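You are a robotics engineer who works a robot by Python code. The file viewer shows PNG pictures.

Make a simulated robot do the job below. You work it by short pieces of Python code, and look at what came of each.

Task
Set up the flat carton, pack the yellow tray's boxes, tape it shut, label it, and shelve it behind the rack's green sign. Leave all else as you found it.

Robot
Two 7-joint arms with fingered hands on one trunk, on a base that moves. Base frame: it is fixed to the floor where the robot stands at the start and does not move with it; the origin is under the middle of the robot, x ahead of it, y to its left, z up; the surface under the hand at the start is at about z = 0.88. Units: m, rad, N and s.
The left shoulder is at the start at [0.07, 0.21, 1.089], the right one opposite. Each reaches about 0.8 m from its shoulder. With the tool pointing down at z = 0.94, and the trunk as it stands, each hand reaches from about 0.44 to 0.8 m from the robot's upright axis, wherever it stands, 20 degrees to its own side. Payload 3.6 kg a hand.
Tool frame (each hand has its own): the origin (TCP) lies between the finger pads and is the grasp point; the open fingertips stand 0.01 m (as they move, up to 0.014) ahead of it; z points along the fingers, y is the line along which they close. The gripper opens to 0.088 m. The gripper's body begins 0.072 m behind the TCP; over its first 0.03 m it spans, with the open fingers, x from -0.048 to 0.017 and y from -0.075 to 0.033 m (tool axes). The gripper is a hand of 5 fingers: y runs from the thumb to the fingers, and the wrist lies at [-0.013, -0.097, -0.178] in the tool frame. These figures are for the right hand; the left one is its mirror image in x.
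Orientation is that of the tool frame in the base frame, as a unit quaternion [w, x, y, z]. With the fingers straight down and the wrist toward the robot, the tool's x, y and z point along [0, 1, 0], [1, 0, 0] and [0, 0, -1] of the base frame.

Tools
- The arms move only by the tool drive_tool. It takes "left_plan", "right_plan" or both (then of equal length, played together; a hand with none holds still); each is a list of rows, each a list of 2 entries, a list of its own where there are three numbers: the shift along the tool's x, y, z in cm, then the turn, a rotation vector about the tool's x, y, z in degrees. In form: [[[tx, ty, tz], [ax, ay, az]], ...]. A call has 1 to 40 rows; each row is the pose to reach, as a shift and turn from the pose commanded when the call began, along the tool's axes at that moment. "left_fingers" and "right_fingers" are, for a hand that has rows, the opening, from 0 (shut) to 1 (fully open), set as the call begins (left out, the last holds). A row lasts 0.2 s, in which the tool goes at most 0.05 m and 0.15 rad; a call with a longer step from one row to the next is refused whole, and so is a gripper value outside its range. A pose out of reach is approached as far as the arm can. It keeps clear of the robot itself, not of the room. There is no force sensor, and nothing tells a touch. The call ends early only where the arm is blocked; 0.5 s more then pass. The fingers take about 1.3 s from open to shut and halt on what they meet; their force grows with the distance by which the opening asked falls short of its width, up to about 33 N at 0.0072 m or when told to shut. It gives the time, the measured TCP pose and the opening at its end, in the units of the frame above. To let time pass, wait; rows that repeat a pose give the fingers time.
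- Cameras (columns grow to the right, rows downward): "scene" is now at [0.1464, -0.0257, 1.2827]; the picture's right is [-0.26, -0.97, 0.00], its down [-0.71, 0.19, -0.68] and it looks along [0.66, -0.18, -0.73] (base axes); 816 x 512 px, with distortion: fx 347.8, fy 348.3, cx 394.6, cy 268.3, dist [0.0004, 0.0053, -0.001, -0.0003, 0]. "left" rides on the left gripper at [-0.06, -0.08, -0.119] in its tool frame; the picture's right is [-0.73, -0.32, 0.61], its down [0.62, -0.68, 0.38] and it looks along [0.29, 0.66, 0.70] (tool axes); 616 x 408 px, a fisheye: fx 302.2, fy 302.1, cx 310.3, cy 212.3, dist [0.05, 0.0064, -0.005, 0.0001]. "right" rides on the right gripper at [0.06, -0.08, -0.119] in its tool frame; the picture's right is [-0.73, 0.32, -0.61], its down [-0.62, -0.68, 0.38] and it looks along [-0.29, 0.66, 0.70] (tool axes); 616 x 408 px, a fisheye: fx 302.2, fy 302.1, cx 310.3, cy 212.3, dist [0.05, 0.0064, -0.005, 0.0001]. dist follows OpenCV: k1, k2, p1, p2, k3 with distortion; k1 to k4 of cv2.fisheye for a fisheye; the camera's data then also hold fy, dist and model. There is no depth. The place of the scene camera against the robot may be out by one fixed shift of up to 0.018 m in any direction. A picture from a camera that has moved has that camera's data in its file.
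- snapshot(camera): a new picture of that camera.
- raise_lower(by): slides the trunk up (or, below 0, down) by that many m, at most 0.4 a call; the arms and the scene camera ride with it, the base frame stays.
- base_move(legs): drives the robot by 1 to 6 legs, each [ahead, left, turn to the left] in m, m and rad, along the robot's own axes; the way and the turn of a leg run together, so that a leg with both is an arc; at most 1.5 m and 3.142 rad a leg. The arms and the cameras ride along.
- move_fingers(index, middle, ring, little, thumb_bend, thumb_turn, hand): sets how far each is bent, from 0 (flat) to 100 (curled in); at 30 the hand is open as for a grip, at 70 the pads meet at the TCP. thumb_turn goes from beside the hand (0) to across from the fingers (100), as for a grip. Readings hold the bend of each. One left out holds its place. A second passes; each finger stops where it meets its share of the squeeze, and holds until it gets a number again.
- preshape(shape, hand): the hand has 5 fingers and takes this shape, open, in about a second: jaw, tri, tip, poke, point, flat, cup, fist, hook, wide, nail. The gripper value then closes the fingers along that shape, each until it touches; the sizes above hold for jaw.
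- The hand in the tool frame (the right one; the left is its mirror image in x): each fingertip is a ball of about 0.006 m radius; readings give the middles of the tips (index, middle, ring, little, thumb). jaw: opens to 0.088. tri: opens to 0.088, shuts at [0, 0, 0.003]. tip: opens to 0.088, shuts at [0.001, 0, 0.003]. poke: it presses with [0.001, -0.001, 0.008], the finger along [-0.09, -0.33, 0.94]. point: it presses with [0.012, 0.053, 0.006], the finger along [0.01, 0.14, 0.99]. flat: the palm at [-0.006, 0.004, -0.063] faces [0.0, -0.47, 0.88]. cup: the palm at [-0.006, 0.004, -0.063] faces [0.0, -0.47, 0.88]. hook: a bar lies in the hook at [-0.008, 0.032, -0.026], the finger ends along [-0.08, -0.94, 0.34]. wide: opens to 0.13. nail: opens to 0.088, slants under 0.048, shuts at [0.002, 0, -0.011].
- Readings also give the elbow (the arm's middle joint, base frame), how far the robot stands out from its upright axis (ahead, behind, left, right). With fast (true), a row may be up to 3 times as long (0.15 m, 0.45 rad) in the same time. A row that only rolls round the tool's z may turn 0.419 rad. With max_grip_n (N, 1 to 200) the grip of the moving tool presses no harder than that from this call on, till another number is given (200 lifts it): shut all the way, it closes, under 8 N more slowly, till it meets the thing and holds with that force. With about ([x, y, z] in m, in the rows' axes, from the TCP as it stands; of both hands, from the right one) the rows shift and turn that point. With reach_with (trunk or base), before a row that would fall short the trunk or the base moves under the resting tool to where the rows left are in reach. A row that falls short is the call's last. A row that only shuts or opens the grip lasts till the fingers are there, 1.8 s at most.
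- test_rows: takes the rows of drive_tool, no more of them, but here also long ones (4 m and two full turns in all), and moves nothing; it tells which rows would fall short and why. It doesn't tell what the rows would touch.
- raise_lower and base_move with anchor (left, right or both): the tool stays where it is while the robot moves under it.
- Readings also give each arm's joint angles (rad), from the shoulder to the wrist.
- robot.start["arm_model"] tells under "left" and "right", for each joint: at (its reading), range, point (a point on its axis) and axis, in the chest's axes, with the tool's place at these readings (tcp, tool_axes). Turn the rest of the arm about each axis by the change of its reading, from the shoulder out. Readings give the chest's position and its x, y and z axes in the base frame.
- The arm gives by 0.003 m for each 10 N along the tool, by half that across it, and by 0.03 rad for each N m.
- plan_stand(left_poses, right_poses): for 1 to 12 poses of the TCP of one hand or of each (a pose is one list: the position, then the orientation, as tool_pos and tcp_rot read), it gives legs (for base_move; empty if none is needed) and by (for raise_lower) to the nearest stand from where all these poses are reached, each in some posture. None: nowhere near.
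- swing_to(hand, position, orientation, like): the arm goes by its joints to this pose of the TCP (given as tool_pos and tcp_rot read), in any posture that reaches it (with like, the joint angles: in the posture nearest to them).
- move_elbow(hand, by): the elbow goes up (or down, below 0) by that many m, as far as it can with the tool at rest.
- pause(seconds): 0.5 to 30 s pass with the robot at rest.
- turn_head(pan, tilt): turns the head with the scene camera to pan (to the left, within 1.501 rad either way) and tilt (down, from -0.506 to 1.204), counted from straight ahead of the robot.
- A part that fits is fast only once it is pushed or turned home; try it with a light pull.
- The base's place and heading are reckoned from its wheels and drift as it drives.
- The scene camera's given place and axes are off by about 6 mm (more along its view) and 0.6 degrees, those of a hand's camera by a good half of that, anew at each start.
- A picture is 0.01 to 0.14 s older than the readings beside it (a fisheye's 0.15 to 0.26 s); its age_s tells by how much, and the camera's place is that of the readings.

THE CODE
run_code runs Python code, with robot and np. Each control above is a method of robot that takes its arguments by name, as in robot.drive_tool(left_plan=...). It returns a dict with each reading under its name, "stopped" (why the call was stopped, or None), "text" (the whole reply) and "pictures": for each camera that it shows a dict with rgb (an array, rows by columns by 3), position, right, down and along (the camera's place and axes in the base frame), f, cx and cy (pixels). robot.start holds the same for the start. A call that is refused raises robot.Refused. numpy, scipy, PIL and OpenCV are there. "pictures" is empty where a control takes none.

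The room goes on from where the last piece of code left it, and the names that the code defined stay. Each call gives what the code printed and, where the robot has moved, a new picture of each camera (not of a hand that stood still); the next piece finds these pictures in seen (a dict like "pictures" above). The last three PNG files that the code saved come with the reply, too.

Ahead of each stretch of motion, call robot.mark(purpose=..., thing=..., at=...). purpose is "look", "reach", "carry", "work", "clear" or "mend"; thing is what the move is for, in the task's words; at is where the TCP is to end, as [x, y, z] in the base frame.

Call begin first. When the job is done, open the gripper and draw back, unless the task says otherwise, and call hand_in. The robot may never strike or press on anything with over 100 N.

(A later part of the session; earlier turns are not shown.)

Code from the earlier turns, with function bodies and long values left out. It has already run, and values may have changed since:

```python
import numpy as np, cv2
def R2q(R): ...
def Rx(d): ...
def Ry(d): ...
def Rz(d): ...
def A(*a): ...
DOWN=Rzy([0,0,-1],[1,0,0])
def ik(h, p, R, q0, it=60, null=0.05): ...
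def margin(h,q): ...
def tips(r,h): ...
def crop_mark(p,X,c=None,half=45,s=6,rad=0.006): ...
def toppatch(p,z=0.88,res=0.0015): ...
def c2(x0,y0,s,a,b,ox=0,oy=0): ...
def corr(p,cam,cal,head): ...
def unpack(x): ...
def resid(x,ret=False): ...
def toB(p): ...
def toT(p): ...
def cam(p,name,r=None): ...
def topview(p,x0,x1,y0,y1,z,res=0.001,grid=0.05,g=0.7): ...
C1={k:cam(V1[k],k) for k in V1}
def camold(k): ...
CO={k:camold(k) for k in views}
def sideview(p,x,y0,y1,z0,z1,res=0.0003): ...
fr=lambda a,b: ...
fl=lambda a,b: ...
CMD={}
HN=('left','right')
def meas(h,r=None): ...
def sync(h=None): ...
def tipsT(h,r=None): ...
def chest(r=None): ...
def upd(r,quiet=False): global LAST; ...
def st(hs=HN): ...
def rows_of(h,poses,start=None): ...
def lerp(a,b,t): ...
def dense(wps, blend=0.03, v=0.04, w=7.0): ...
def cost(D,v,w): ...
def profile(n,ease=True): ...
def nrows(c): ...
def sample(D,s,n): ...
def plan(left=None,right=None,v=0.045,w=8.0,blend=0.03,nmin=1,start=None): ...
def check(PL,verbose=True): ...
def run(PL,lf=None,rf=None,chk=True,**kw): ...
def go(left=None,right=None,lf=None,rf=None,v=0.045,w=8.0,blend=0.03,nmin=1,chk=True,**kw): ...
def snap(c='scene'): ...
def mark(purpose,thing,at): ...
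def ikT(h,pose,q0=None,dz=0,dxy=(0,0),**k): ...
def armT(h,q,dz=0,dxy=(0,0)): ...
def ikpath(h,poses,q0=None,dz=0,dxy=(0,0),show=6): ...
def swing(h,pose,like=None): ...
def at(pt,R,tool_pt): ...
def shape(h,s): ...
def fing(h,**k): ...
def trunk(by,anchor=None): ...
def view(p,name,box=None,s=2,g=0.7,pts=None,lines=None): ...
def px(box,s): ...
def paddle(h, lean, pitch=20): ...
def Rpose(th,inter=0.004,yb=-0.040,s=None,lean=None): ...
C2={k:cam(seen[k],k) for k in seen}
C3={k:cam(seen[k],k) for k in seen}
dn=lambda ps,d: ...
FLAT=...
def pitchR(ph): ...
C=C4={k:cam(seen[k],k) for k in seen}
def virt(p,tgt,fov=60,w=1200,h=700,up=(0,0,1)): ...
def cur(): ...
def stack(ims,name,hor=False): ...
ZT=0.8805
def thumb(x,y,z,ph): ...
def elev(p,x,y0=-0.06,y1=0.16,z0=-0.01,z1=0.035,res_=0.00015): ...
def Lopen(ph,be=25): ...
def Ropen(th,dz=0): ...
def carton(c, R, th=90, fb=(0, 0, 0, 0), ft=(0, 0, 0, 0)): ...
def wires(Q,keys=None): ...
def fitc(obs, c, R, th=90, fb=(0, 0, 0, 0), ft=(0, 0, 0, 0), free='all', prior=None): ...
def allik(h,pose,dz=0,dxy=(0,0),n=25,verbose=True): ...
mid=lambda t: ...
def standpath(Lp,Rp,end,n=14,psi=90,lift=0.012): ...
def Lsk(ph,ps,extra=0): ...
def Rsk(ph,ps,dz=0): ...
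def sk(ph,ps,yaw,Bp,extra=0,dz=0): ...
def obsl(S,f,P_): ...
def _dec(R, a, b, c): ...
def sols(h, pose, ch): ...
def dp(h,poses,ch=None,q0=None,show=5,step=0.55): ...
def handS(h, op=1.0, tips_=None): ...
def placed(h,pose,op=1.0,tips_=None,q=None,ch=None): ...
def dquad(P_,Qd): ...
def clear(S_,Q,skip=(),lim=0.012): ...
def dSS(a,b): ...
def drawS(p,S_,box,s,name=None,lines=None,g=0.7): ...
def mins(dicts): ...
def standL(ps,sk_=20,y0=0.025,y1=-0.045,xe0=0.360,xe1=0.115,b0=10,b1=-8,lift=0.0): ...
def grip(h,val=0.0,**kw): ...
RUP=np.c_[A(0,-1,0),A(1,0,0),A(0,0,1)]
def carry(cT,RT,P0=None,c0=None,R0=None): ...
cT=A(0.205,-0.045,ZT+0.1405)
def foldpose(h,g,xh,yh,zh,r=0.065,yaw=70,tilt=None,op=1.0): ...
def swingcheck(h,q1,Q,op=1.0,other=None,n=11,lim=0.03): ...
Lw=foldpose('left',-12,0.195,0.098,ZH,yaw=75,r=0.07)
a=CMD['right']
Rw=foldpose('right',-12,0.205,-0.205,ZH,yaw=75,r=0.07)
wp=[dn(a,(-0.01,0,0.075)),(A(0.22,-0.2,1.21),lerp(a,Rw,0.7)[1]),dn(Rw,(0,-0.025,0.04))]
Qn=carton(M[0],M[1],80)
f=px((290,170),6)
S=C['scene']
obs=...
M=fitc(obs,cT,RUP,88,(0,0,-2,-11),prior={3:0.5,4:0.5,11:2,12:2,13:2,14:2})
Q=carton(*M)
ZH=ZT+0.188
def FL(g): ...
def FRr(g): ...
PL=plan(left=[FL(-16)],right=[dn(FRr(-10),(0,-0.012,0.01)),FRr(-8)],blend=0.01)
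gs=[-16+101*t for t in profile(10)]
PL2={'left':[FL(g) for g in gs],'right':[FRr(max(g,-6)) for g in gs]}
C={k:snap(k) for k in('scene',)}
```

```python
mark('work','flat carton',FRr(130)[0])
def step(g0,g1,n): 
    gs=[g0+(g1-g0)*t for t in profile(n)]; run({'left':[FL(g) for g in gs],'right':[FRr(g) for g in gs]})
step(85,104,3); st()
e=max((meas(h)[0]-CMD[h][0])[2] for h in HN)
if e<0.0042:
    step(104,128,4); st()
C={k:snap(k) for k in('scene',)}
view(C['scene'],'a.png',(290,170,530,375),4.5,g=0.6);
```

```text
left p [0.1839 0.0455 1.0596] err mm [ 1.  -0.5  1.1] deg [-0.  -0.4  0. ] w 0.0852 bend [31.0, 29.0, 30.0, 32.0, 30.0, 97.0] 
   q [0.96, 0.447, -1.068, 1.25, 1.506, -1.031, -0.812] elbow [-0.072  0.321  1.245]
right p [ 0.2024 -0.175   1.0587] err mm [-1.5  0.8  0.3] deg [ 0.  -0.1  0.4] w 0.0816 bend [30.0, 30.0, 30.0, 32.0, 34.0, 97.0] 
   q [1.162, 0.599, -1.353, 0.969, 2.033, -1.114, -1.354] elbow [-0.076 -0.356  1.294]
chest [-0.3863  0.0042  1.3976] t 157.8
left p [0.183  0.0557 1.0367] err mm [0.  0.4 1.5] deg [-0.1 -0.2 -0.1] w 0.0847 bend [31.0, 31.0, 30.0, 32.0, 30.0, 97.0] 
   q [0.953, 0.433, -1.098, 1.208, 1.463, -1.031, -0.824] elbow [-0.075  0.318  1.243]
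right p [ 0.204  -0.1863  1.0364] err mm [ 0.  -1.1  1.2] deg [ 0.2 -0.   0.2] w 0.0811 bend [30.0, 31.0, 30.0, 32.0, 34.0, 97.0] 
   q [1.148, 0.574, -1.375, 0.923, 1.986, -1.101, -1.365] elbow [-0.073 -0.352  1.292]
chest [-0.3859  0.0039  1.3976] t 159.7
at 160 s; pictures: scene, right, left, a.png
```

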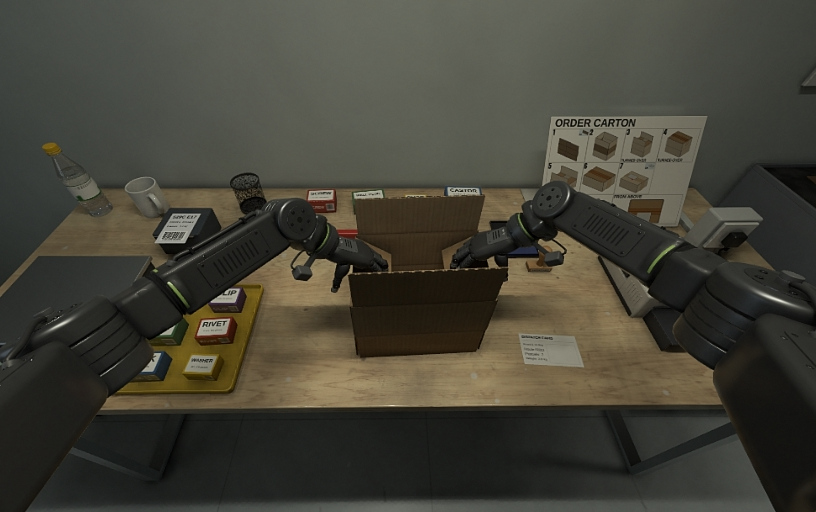

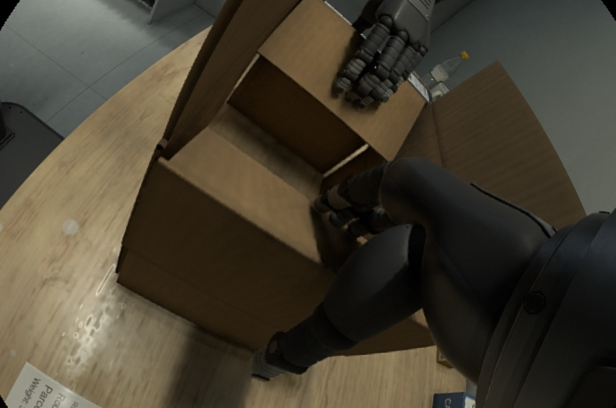

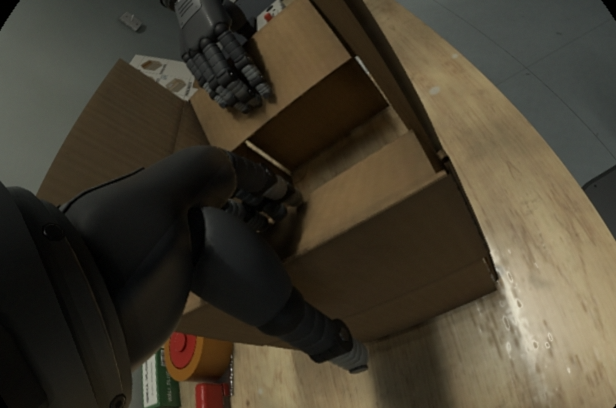

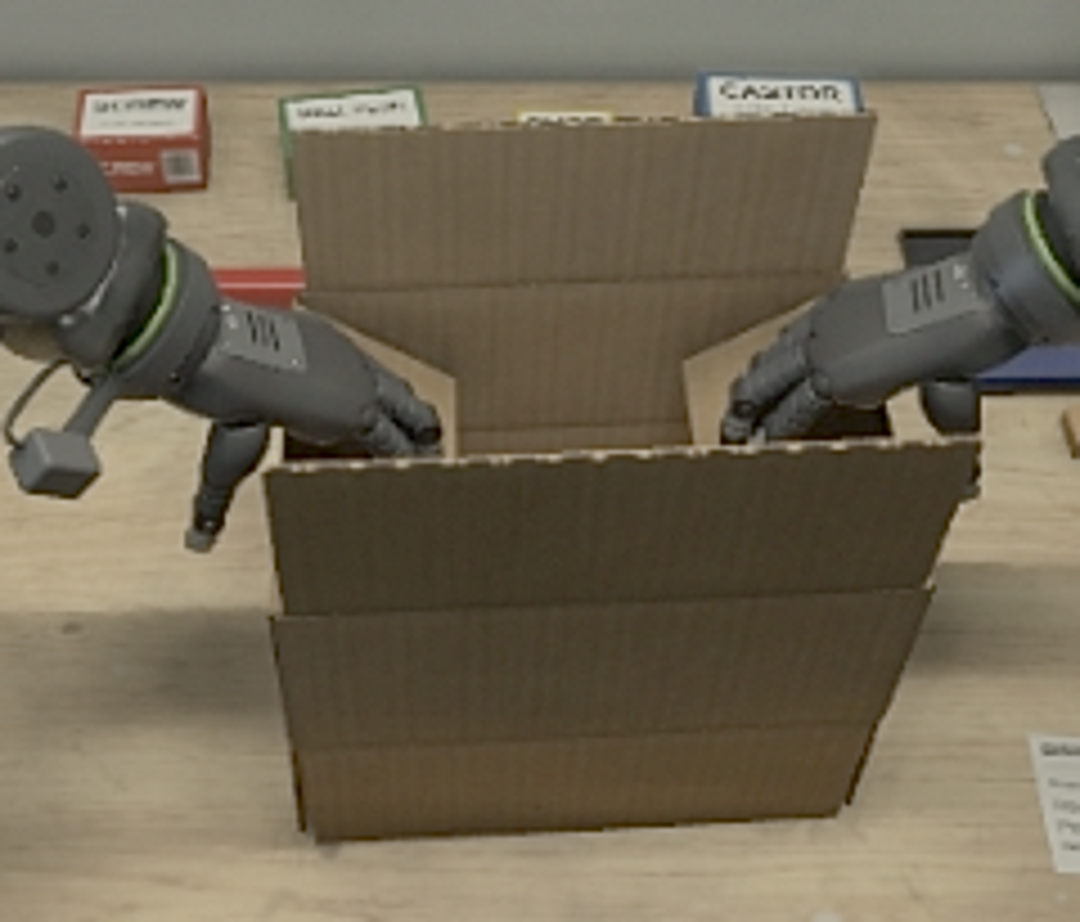

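```python
Cd=cur()
up=lambda F,s:[F(105),F(85),dn(F(70),(0,0,0.012))]
mark('clear','flat carton',up(FRr,1)[-1][0]); go(left=up(FL,1),right=up(FRr,-1),v=0.025,blend=0.01); st()
C={k:snap(k) for k in('scene','left','right')}
Qn=carton(M[0],M[1],88,(-6,90,-4,90))
stack([view(C['right'],None,(90,0,510,380),2,lines=wires(Qn,['b1','b3','b0'])),view(C['left'],None,(110,0,530,380),2,lines=wires(Qn,['b1','b3','b0']))],'a.png',True);
```

```text
left p [0.1849 0.0528 1.1057] err mm [1.9 0.7 0.7] deg [ 0.1 -0.2  0. ] w 0.0857 bend [31.0, 30.0, 30.0, 32.0, 30.0, 97.0] 
   q [0.976, 0.506, -1.005, 1.325, 1.602, -1.061, -0.81] elbow [-0.077  0.337  1.254]
right p [ 0.2036 -0.1821  1.1066] err mm [-0.4 -0.3  1.9] deg [-0.3 -0.1  0.2] w 0.0815 bend [30.0, 30.0, 30.0, 32.0, 34.0, 97.0] 
   q [1.192, 0.665, -1.3, 1.028, 2.107, -1.169, -1.34] elbow [-0.081 -0.375  1.31 ]
chest [-0.3858  0.0045  1.3972] t 162.2
at 163 s; pictures: scene, right, left, a.png
```

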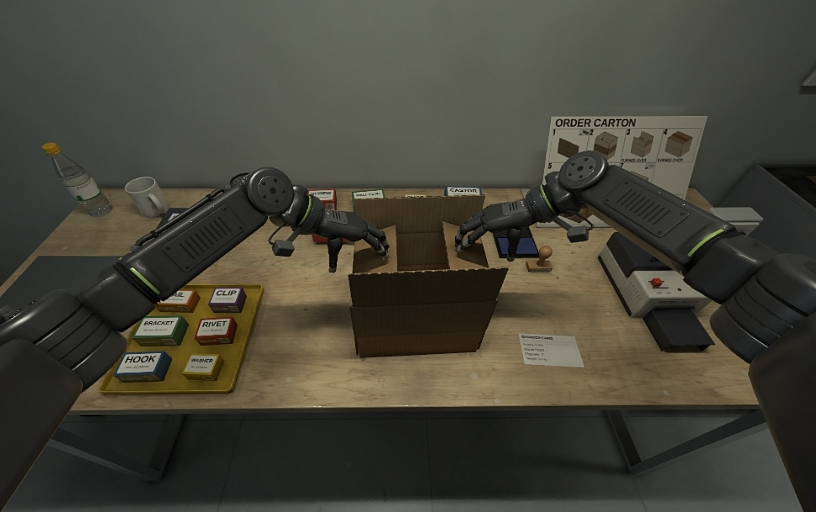

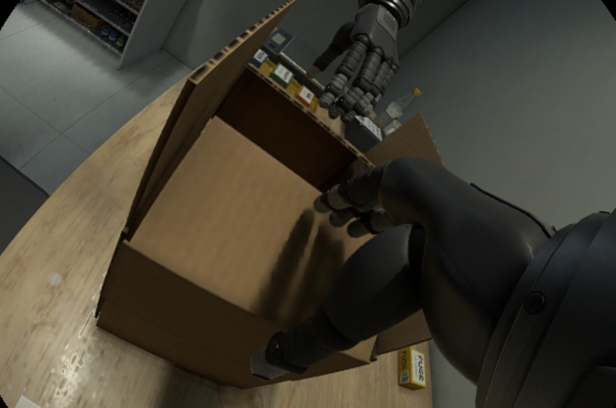

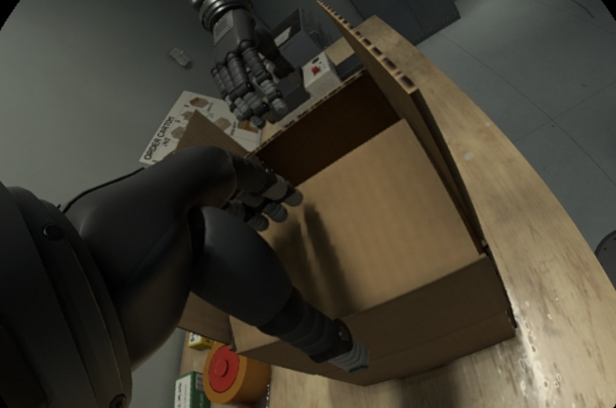

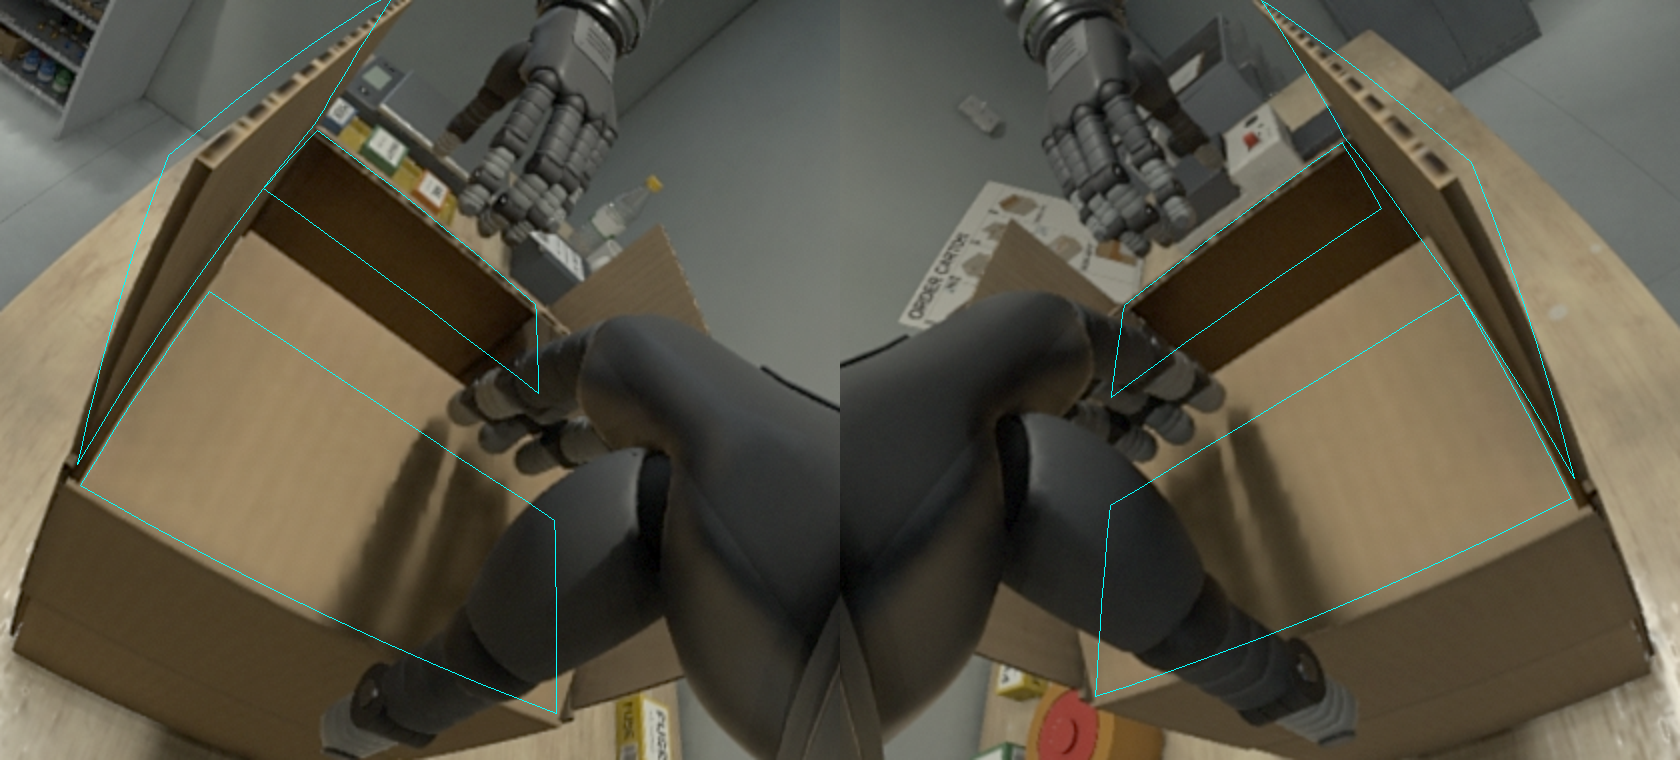

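```python
def ob(C,name,L_): return [(C[name],k,i,uv) for k,i,uv in L_]
o1=ob(C,'right',[('b1',3,(215,117)),('b3',2,(248,65)),('b0',2,(190,80)),('t0',2,(96,318)),('w0',2,(124,236)),('b2',2,(420,113))])+ob(C,'left',[('b3',2,(404,119)),('b1',3,(362,70)),('b0',3,(414,91)),('w0',3,(487,247)),('b2',3,(192,109))])+ob(C,'scene',[('b0',3,(348.5,274)),('b0',2,(507,267.5)),('b2',2,(355,198.5)),('b2',3,(484,195)),('t0',3,(360,356)),('t0',2,(475.5,350.5)),('b3',3,(396,226)),('b1',2,(441,221))])
M=fitc(o1,M[0],M[1],88,(-4,72,-4,72),prior={3:0.5,4:0.5,11:2,12:2,13:2,14:2}); Q=carton(*M)
o2=ob(Cd,'right',[('b1',3,(207,127)),('b3',2,(258,52)),('b3',3,(386,160))])+ob(Cd,'left',[('b3',2,(413,131)),('b1',3,(357,56)),('b1',2,(226,152))])
fitc(o2,M[0],M[1],M[2],(-4,125,-4,125),prior={0:.002,1:.002,2:.002,3:.3,4:.3,5:.3,6:1});
print(np.round(Q['b3'][:2].mean(0),4),np.round(Q['b1'][:2].mean(0),4))
for r_,tl in((0.055,0),(0.05,0),(0.055,-10),(0.06,-15)):
    print(r_,tl,clear(placed('left',foldpose('left',156,0.203,0.066,ZH,r=r_,yaw=77,tilt=tl)),carton(M[0],M[1],M[2],(-4,156,-4,156))))
```

```text
c [ 0.2027 -0.064   1.0223] rot [-0.2 -0.3 -0.1] th 87.5 fb [-2. 68. -5. 68.] ft [0. 0. 0. 0.] res [-1.7 -2.6 -6.4 -2.4 -1.2  0.8  0.1  0.8  1.5 -2.8 -1.5 -1.1 -0.4 -2.4 -3.   3.1 -0.6  1.1 -6.  -1.8  0.2  2.4 -2.4  2.6 -0.4  0.8 -2.5  1.  -0.7
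 -0.8 -0.6  1.5 -0.6 -0.2 -1.1  0.  -1.1  0.2]
c [ 0.2008 -0.0657  1.0231] rot [-0.   0.3 -1.2] th 87.4 fb [ -4. 128.  -4. 128.] ft [0. 0. 0. 0.] res [-4.9 -0.7 -2.7 -3.1  2.1  2.3  1.   0.7 -4.2  1.4 -4.6  5.9]
[0.195  0.066  1.0687] [ 0.2096 -0.1936  1.0699]
0.055 0 {('w3', 'index'): 0.002, ('w3', 'middle'): 0.002, ('w3', 'ring'): -0.0, ('w3', 'little'): -0.001, ('w3', 'palm'): 0.008, ('b3', 'index'): 0.002, ('b3', 'middle'): -0.0, ('b3', 'ring'): -0.002, ('b3', 'little'): -0.001, ('b3', 'palm'): 0.008}
0.05 0 {('w3', 'index'): 0.005, ('w3', 'middle'): 0.005, ('w3', 'ring'): 0.003, ('w3', 'little'): 0.002, ('b3', 'index'): 0.002, ('b3', 'middle'): -0.0, ('b3', 'ring'): -0.002, ('b3', 'little'): 0.001}
0.055 -10 {('w3', 'index'): 0.01, ('w3', 'middle'): 0.008, ('w3', 'ring'): 0.009, ('w3', 'little'): 0.009, ('b3', 'index'): 0.002, ('b3', 'middle'): -0.0, ('b3', 'ring'): -0.001, ('b3', 'little'): 0.004}
0.06 -15 {('w3', 'middle'): 0.01, ('w3', 'ring'): 0.009, ('w3', 'little'): 0.011, ('b3', 'index'): 0.002, ('b3', 'middle'): -0.0, ('b3', 'ring'): -0.001, ('b3', 'little'): 0.006}
at 163 s; pictures: none, as the robot has not moved
```

```python
ims=[]
for p in (C1['left'],C1['right'],C3['right'],C2['left']):
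    ims.append(topview(p,0.39,0.57,-0.13,0.10,ZT+0.055,0.0003,0.02,0.6))
stack([stack(ims[:2],None,True),stack(ims[2:],None,True)],'a.png')
print([np.round(p['position'],3) for p in (C1['left'],C1['right'],C3['right'],C2['left'],C4['right'])])
```

```text
[array([0.089, 0.029, 1.372]), array([ 0.028, -0.209,  1.339]), array([ 0.186, -0.224,  1.197]), array([0.181, 0.342, 1.119]), array([ 0.255, -0.03 ,  1.097])]
at 163 s; pictures: a.png
```

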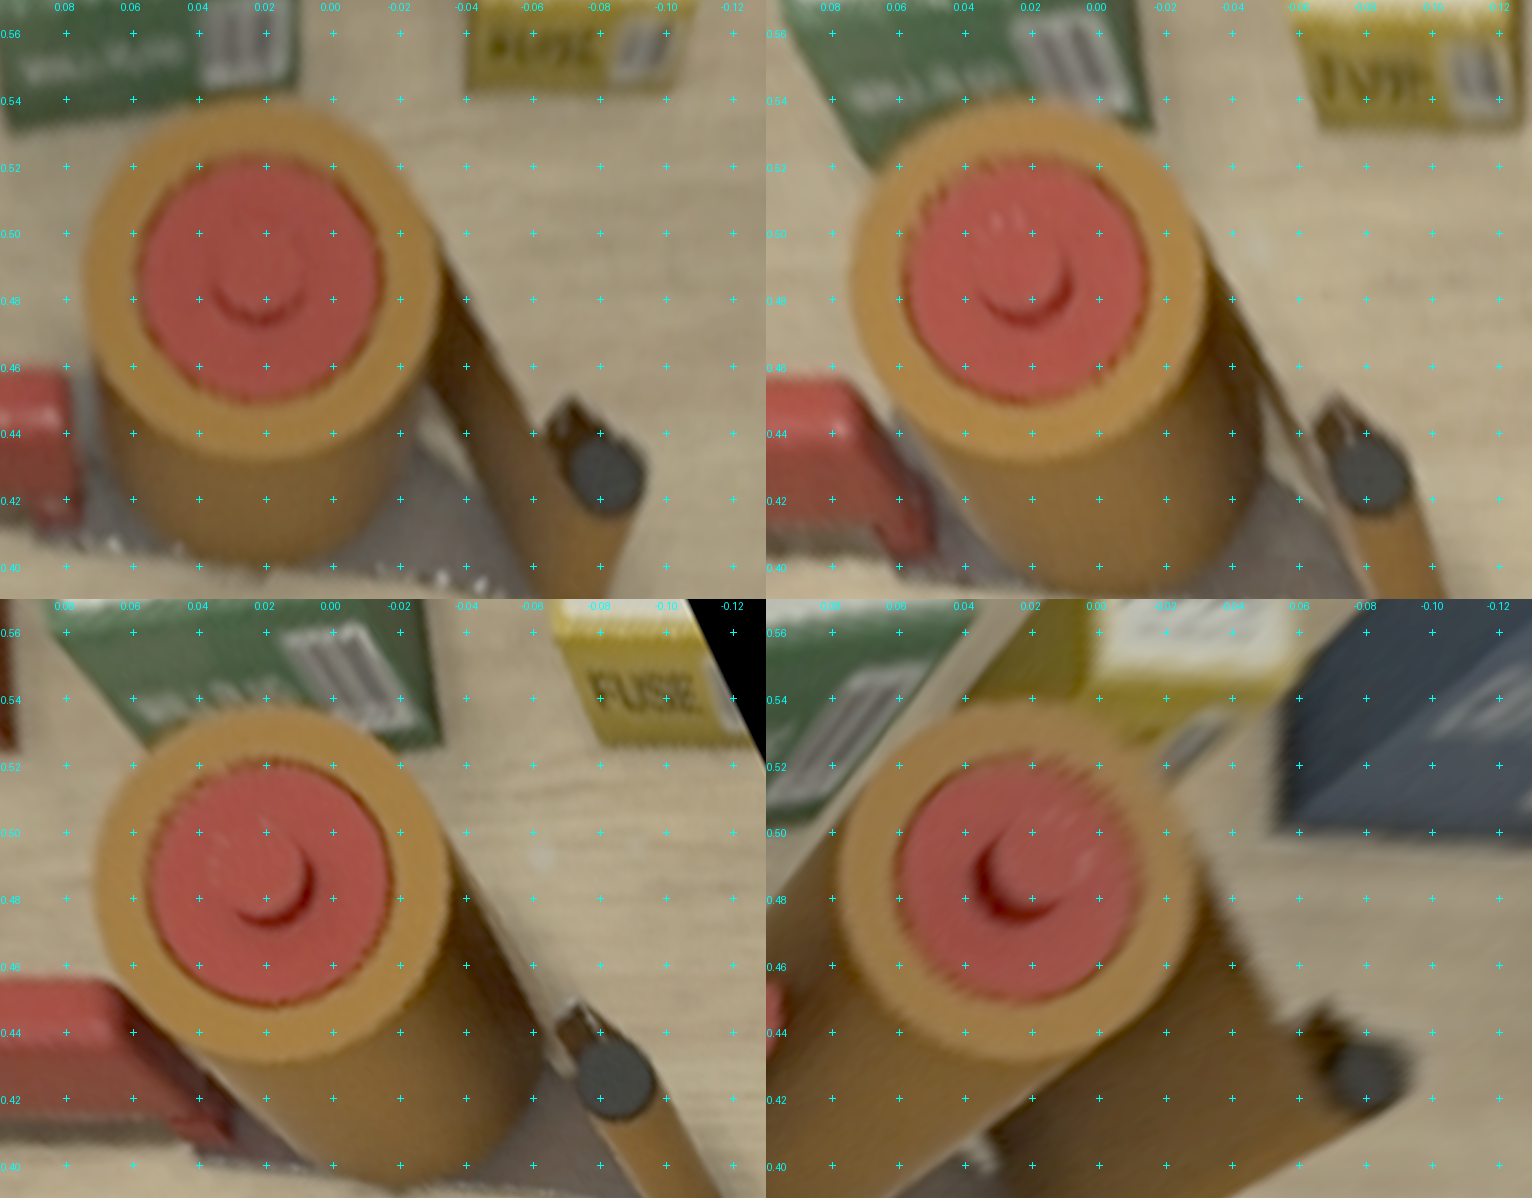

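```python
def boxw(c,R,hs):
    s=np.array([[-1,-1],[1,-1],[1,1],[-1,1],[-1,-1]]); L_=[np.c_[s*hs[:2],np.full(5,z)] for z in(-hs[2],hs[2])]+[np.array([[a*hs[0],b*hs[1],-hs[2]],[a*hs[0],b*hs[1],hs[2]]]) for a,b in s[:4]]
    return [l@np.array(R).T+c for l in L_]
def circ(c,r,z,n=16): t=np.linspace(0,2*np.pi,n+1); return np.c_[c[0]+r*np.cos(t),c[1]+r*np.sin(t),np.full(n+1,z)]
GH=dict(c=A(0.044,0.2215,0.0),hs=A(0.011,0.0625,0.015))
def gunw(G):
    L_=boxw(GH['c'],np.eye(3),GH['hs'])+[circ((0,0),0.0115,z) for z in(-0.026,0.026)]+[circ((0.0595,0.103),0.053,z) for z in(-0.025,0.026)]+[np.array([[0.0225,0.010,-0.026],[0.0225,0.010,0.026]])]
    return [l@G[1].T+G[0] for l in L_]
G0=(A(0.4265,-0.082,ZT+0.029),np.eye(3))
ims=[]
for p in (C4['right'],C2['left'],C3['right'],CO['l0']):
    V=virt(p,A(0.47,0.1,0.91),np.degrees(2*np.arctan(0.13/np.linalg.norm(p['position']-A(0.47,0.1,0.91)))),760,420); ims.append(view(V,None,s=1,g=0.6,lines=gunw(G0)))
stack([stack(ims[:2],None,True),stack(ims[2:],None,True)],'a.png');
```

```text
at 163 s; pictures: a.png
```

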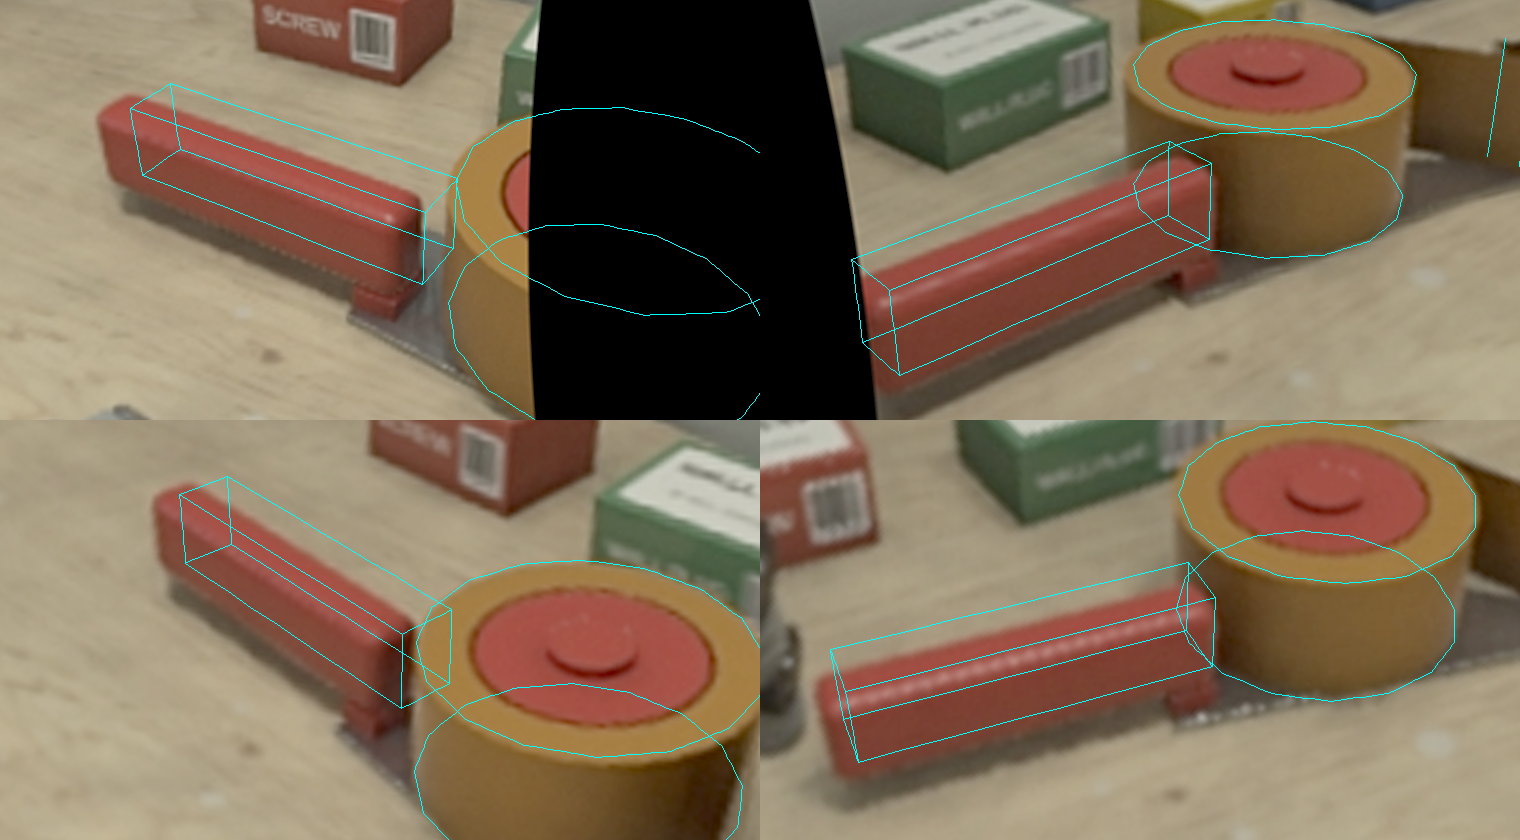

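```python
GH=dict(c=A(0.036,0.226,0.0),hs=A(0.011,0.066,0.016))
def gunS(G):
    S_=[[0,0,z,0.0115,9] for z in(-0.015,0,0.015)]+[[0.0595+0.036*np.cos(t),0.103+0.036*np.sin(t),z,0.017,9] for t in np.linspace(0,6.28,12)[:-1] for z in(-0.011,0.011)]+[[0.036,b,0,0.016,9] for b in np.linspace(0.175,0.28,6)]
    S_=np.array(S_,float); S_[:,:3]=S_[:,:3]@G[1].T+G[0]; return S_
RGR=Rz(-20)@Rx(-10)@DOWN
HG=(A(0.036,0.197,0.002),RGR)      # hand pose in the gun frame
def comp(a,b): return (a[0]+a[1]@b[0],a[1]@b[1])
def inv(a): return (-a[1].T@a[0],a[1].T)
def gunpose(x,y,z,al,yaw=0): return (A(x,y,z),Rz(yaw)@Rx(al)@Ry(-90))
def stroke(xc,yc,zt):
    W_=[(-0.16,-0.05,88),(-0.143,-0.05,88),(-0.143,-0.025,87),(-0.143,-0.002,86),(-0.139,0.008,84),(-0.13,0.0115,82),(-0.1,0.0115,76),(-0.07,0.0115,70),(-0.035,0.0115,63),(0,0.0115,57),(0.04,0.0115,50),(0.085,0.0115,43),(0.13,0.0115,38),(0.143,-0.002,38),(0.143,-0.025,38),(0.143,-0.05,38),(0.143,-0.05,50),(0.143,-0.05,62)]
    return [gunpose(xc,yc+y,zt+z,a) for y,z,a in W_]
def flatR(pitch,yaw): return Rz(yaw)@pitchR(62+pitch)
FT={'right':FLAT['right'][1],'left':FLAT['left'][1]}
xc,yc,zt=0.203,-0.064,ZT+0.193
Qc=carton(M[0],M[1],90,(90,90,90,90))
for bx,by in((-0.27,0.0),(-0.27,-0.06),(-0.32,-0.04)):
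    print('== base',bx,by)
    for zc in(1.12,1.18): dp('left',[comp(G0,HG)],A(bx,by,zc),show=1)
    ch=A(bx,by,1.39); ST=stroke(xc,yc,zt); ql=dp('left',[comp(g,HG) for g in ST],ch,show=3)
    for yr,yaw in((0.0,15),(0.04,25),(0.0,35)):
        Rh=at(A(xc+0.03,yc+yr,zt+0.006),flatR(12,yaw),FT['right']); qr=dp('right',[Rh],ch,show=0); dp('right',[Rh],A(bx,by,1.15),show=0)
        SR=placed('right',Rh,tips_=FLAT['right'],q=qr[0],ch=ch)
        print(yr,yaw,[dSS(np.vstack([placed('left',comp(g,HG),0.25,q=q,ch=ch),gunS(g)]),SR) for g,q in list(zip(ST,ql))[1:8:2]],clear(SR,Qc,lim=0.004))
```

```text
== base -0.27 0.0
left min margin 0.32 max step 0 cost 0.0
   0 [ 1.3   0.18 -0.77  0.6   1.01 -1.1  -0.07] 0.32 [0.1  0.24 1.06]
left min margin 0.31 max step 0 cost 0.0
   0 [ 1.19 -0.08  0.25  0.48  0.14 -1.1  -0.4 ] 0.31 [0.09 0.19 1.09]
left min margin 0.08 max step 0.47 cost 8.0
   0 [ 1.55 -0.26 -1.86  1.6   0.22 -1.23  0.04] 0.14 [0.09 0.1  1.37]
   8 [ 1.76  0.46 -2.07  2.35 -0.26 -1.23  0.62] 0.17 [0.08 0.32 1.43]
   17 [ 1.67  1.18 -2.31  2.39 -0.93 -0.75  0.84] 0.12 [-0.06  0.48  1.38]
right min margin 0.28 max step 0 cost 0.0
right min margin 0.0 max step 0 cost 0.9
0.0 15 [(-0.014, 'camera', 'wrist'), (0.016, 'camera', 'wrist'), (0.024, 'camera', 'wrist'), (0.009, 'gun', 'little')] {('b2', 'index'): -0.001, ('b2', 'middle'): -0.0, ('b2', 'ring'): 0.002}
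right min margin 0.33 max step 0 cost 0.0
right min margin 0.06 max step 0 cost 0.6
0.04 25 [(-0.024, 'camera', 'wrist'), (0.01, 'camera', 'wrist'), (0.017, 'camera', 'wrist'), (0.034, 'gun', 'little')] {('b2', 'index'): -0.001, ('b2', 'middle'): -0.0, ('b2', 'ring'): 0.002, ('b3', 'index'): 0.002, ('b3', 'middle'): 0.003}
right min margin 0.32 max step 0 cost 0.0
right min margin 0.07 max step 0 cost 0.5
0.0 35 [(-0.006, 'camera', 'wrist'), (0.026, 'camera', 'wrist'), (0.039, 'gun', 'palm'), (-0.002, 'gun', 'little')] {('b2', 'index'): -0.001, ('b2', 'middle'): -0.0, ('b2', 'ring'): 0.002}
== base -0.27 -0.06
left min margin 0.32 max step 0 cost 0.0
   0 [ 1.32  0.29 -0.84  0.59  1.17 -1.09 -0.17] 0.32 [0.1  0.22 1.06]
left min margin 0.31 max step 0 cost 0.0
   0 [ 1.19  0.09 -0.07  0.45  0.51 -1.11 -0.42] 0.31 [0.09 0.17 1.09]
left min margin 0.04 max step 0.4 cost 9.1
   0 [ 0.77 -0.08 -1.26  1.84 -0.2  -1.26 -0.81] 0.13 [0.02 0.1  1.18]
   8 [ 0.16  0.16 -0.46  2.45  0.27 -0.98 -1.31] 0.07 [-0.13  0.19  1.09]
   17 [-0.14  0.14  0.3   2.34  1.21 -1.03 -2.07] 0.17 [-0.22  0.2   1.09]
right min margin 0.22 max step 0 cost 0.1
right min margin 0.1 max step 0 cost 0.4
0.0 15 [(-0.014, 'camera', 'wrist'), (0.016, 'camera', 'wrist'), (0.024, 'camera', 'wrist'), (0.009, 'gun', 'little')] {('b2', 'index'): -0.001, ('b2', 'middle'): -0.0, ('b2', 'ring'): 0.002}
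right min margin 0.27 max step 0 cost 0.0
right min margin 0.16 max step 0 cost 0.2
0.04 25 [(-0.024, 'camera', 'wrist'), (0.01, 'camera', 'wrist'), (0.017, 'camera', 'wrist'), (0.034, 'gun', 'little')] {('b2', 'index'): -0.001, ('b2', 'middle'): -0.0, ('b2', 'ring'): 0.002, ('b3', 'index'): 0.002, ('b3', 'middle'): 0.003}
right min margin 0.33 max step 0 cost 0.0
right min margin 0.11 max step 0 cost 0.4
0.0 35 [(-0.006, 'camera', 'wrist'), (0.026, 'camera', 'wrist'), (0.039, 'gun', 'palm'), (-0.002, 'gun', 'little')] {('b2', 'index'): -0.001, ('b2', 'middle'): -0.0, ('b2', 'ring'): 0.002}
== base -0.32 -0.04
left too far at [0]
left too far at [0]
left min margin 0.2 max step 0.32 cost 3.5
   0 [ 0.93 -0.11 -1.29  1.63 -0.1  -1.13 -0.71] 0.28 [-0.    0.11  1.22]
   8 [ 0.66  0.54 -0.89  2.25  0.05 -0.83 -0.59] 0.26 [-0.07  0.31  1.18]
   17 [ 0.12  1.01 -0.41  2.2   0.51 -0.21 -0.89] 0.31 [-0.2   0.42  1.22]
right min margin 0.26 max step 0 cost 0.0
right min margin 0.23 max step 0 cost 0.0
0.0 15 [(-0.014, 'camera', 'wrist'), (0.016, 'camera', 'wrist'), (0.024, 'camera', 'wrist'), (0.009, 'gun', 'little')] {('b2', 'index'): -0.001, ('b2', 'middle'): -0.0, ('b2', 'ring'): 0.002}
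right min margin 0.32 max step 0 cost 0.0
right min margin 0.29 max step 0 cost 0.0
0.04 25 [(-0.024, 'camera', 'wrist'), (0.01, 'camera', 'wrist'), (0.017, 'camera', 'wrist'), (0.034, 'gun', 'little')] {('b2', 'index'): -0.001, ('b2', 'middle'): -0.0, ('b2', 'ring'): 0.002, ('b3', 'index'): 0.002, ('b3', 'middle'): 0.003}
right min margin 0.36 max step 0 cost 0.0
right min margin 0.28 max step 0 cost 0.0
0.0 35 [(-0.006, 'camera', 'wrist'), (0.026, 'camera', 'wrist'), (0.039, 'gun', 'palm'), (-0.002, 'gun', 'little')] {('b2', 'index'): -0.001, ('b2', 'middle'): -0.0, ('b2', 'ring'): 0.002}
at 163 s; pictures: none, as the robot has not moved
```

```python
import time, inspect
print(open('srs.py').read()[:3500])
import types
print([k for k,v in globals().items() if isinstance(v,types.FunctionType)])
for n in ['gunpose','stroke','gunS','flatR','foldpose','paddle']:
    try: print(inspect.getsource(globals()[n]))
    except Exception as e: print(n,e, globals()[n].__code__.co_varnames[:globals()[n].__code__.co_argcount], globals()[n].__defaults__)
S=snap('scene'); view(S,'a.png',None,1.6); 
l=snap('left'); r_=snap('right'); stack([view(l,None,None,1.3),view(r_,None,None,1.3)],'b.png',True)
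```

```text
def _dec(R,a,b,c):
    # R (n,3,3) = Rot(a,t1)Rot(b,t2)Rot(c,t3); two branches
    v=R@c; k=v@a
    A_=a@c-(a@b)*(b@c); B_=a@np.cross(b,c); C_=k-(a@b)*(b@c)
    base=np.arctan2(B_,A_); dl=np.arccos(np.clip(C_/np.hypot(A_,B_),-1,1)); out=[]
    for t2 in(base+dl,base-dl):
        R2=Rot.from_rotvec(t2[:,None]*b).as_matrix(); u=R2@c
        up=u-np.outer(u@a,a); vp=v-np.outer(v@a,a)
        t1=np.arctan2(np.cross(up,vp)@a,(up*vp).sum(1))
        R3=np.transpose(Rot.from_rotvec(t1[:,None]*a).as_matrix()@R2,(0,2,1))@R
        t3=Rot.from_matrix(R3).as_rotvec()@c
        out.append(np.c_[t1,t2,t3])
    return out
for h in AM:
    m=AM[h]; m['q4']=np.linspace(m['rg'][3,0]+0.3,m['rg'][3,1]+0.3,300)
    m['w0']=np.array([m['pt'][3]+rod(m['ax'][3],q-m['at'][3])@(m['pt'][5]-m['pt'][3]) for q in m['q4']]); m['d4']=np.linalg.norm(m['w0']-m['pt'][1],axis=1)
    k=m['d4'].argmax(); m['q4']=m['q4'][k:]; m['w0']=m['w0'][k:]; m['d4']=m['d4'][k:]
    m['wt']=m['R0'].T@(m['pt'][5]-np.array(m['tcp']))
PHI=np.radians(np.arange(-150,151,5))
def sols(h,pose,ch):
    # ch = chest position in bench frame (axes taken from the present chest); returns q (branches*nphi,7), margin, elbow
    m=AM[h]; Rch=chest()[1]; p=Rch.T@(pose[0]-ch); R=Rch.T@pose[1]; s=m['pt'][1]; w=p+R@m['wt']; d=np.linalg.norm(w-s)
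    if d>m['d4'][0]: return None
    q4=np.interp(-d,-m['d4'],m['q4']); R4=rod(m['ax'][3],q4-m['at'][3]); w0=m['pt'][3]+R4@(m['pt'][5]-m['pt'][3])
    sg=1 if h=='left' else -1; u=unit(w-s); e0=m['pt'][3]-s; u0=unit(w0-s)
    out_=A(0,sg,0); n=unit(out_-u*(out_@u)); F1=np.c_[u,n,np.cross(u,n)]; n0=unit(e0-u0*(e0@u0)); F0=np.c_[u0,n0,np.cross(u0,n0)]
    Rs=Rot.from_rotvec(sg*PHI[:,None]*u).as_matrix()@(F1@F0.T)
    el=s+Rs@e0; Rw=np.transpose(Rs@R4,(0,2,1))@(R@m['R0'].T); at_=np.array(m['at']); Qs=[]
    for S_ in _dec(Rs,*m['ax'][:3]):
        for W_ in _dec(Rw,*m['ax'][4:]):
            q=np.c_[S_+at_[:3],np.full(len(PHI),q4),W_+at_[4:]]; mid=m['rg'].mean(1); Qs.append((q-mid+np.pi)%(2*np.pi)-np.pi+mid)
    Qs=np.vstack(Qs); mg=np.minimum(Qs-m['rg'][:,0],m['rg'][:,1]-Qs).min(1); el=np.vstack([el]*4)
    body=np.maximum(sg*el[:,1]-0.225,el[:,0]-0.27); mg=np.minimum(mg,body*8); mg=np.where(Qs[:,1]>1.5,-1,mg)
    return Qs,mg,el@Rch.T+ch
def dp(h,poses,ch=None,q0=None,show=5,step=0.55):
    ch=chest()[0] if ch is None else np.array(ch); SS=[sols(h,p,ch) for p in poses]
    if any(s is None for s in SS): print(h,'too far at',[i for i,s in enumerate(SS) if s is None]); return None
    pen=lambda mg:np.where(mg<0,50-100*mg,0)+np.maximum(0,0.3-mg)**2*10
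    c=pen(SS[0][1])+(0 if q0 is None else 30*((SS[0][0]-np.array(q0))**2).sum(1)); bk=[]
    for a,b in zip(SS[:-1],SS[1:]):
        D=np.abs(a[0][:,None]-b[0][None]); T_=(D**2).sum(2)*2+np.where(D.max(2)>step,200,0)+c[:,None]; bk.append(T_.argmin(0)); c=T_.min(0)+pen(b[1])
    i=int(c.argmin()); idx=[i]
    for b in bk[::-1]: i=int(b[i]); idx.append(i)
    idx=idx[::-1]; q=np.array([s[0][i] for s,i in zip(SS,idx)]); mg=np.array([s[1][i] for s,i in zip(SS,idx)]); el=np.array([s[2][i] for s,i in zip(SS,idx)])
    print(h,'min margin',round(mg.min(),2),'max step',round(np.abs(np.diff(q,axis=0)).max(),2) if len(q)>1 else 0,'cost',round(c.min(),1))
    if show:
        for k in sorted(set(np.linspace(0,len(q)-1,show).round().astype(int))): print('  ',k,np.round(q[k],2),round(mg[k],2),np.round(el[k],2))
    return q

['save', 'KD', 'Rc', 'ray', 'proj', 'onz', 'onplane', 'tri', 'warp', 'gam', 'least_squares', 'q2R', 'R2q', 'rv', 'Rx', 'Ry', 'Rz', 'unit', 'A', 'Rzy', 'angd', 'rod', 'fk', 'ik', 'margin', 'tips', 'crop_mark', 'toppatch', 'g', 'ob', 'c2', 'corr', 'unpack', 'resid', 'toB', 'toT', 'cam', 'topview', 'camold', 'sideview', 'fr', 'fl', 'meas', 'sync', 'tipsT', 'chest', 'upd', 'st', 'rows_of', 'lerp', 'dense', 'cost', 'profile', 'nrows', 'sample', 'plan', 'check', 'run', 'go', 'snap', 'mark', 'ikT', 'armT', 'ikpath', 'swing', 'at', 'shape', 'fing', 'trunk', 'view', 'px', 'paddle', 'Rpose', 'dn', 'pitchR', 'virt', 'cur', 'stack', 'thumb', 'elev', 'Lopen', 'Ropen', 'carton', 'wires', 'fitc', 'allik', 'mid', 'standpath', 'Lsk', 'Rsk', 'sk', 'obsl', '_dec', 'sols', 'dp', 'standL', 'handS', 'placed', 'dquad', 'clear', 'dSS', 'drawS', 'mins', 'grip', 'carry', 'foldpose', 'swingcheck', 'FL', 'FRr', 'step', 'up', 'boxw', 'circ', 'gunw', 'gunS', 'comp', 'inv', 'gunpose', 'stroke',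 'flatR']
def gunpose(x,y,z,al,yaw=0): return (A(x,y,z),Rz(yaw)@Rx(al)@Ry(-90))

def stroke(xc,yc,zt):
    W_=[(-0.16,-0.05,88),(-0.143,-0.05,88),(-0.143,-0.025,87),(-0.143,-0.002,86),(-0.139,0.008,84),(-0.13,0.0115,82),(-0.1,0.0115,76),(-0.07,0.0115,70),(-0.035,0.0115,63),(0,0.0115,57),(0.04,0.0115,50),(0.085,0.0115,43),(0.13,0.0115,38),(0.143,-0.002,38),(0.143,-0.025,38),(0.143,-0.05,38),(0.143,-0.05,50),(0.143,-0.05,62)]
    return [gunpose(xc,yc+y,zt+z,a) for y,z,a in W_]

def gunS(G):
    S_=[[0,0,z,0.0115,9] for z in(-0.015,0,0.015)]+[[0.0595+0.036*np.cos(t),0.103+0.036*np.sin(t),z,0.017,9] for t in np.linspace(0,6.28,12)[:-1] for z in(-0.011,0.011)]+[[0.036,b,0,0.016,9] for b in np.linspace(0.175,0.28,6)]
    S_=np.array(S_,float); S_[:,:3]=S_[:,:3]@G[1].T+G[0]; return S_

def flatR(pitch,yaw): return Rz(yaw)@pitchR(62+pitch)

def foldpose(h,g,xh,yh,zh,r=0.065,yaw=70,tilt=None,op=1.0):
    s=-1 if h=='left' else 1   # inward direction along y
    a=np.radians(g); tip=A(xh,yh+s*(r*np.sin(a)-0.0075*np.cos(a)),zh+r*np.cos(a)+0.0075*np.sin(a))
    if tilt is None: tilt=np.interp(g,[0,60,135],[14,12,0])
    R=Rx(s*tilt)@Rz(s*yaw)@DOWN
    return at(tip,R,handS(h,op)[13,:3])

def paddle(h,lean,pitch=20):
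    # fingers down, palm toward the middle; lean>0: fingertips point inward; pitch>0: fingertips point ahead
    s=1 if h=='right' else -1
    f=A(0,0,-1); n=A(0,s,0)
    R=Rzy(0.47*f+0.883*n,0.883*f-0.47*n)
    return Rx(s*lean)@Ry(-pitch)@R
at 167 s; pictures: a.png, b.png
```

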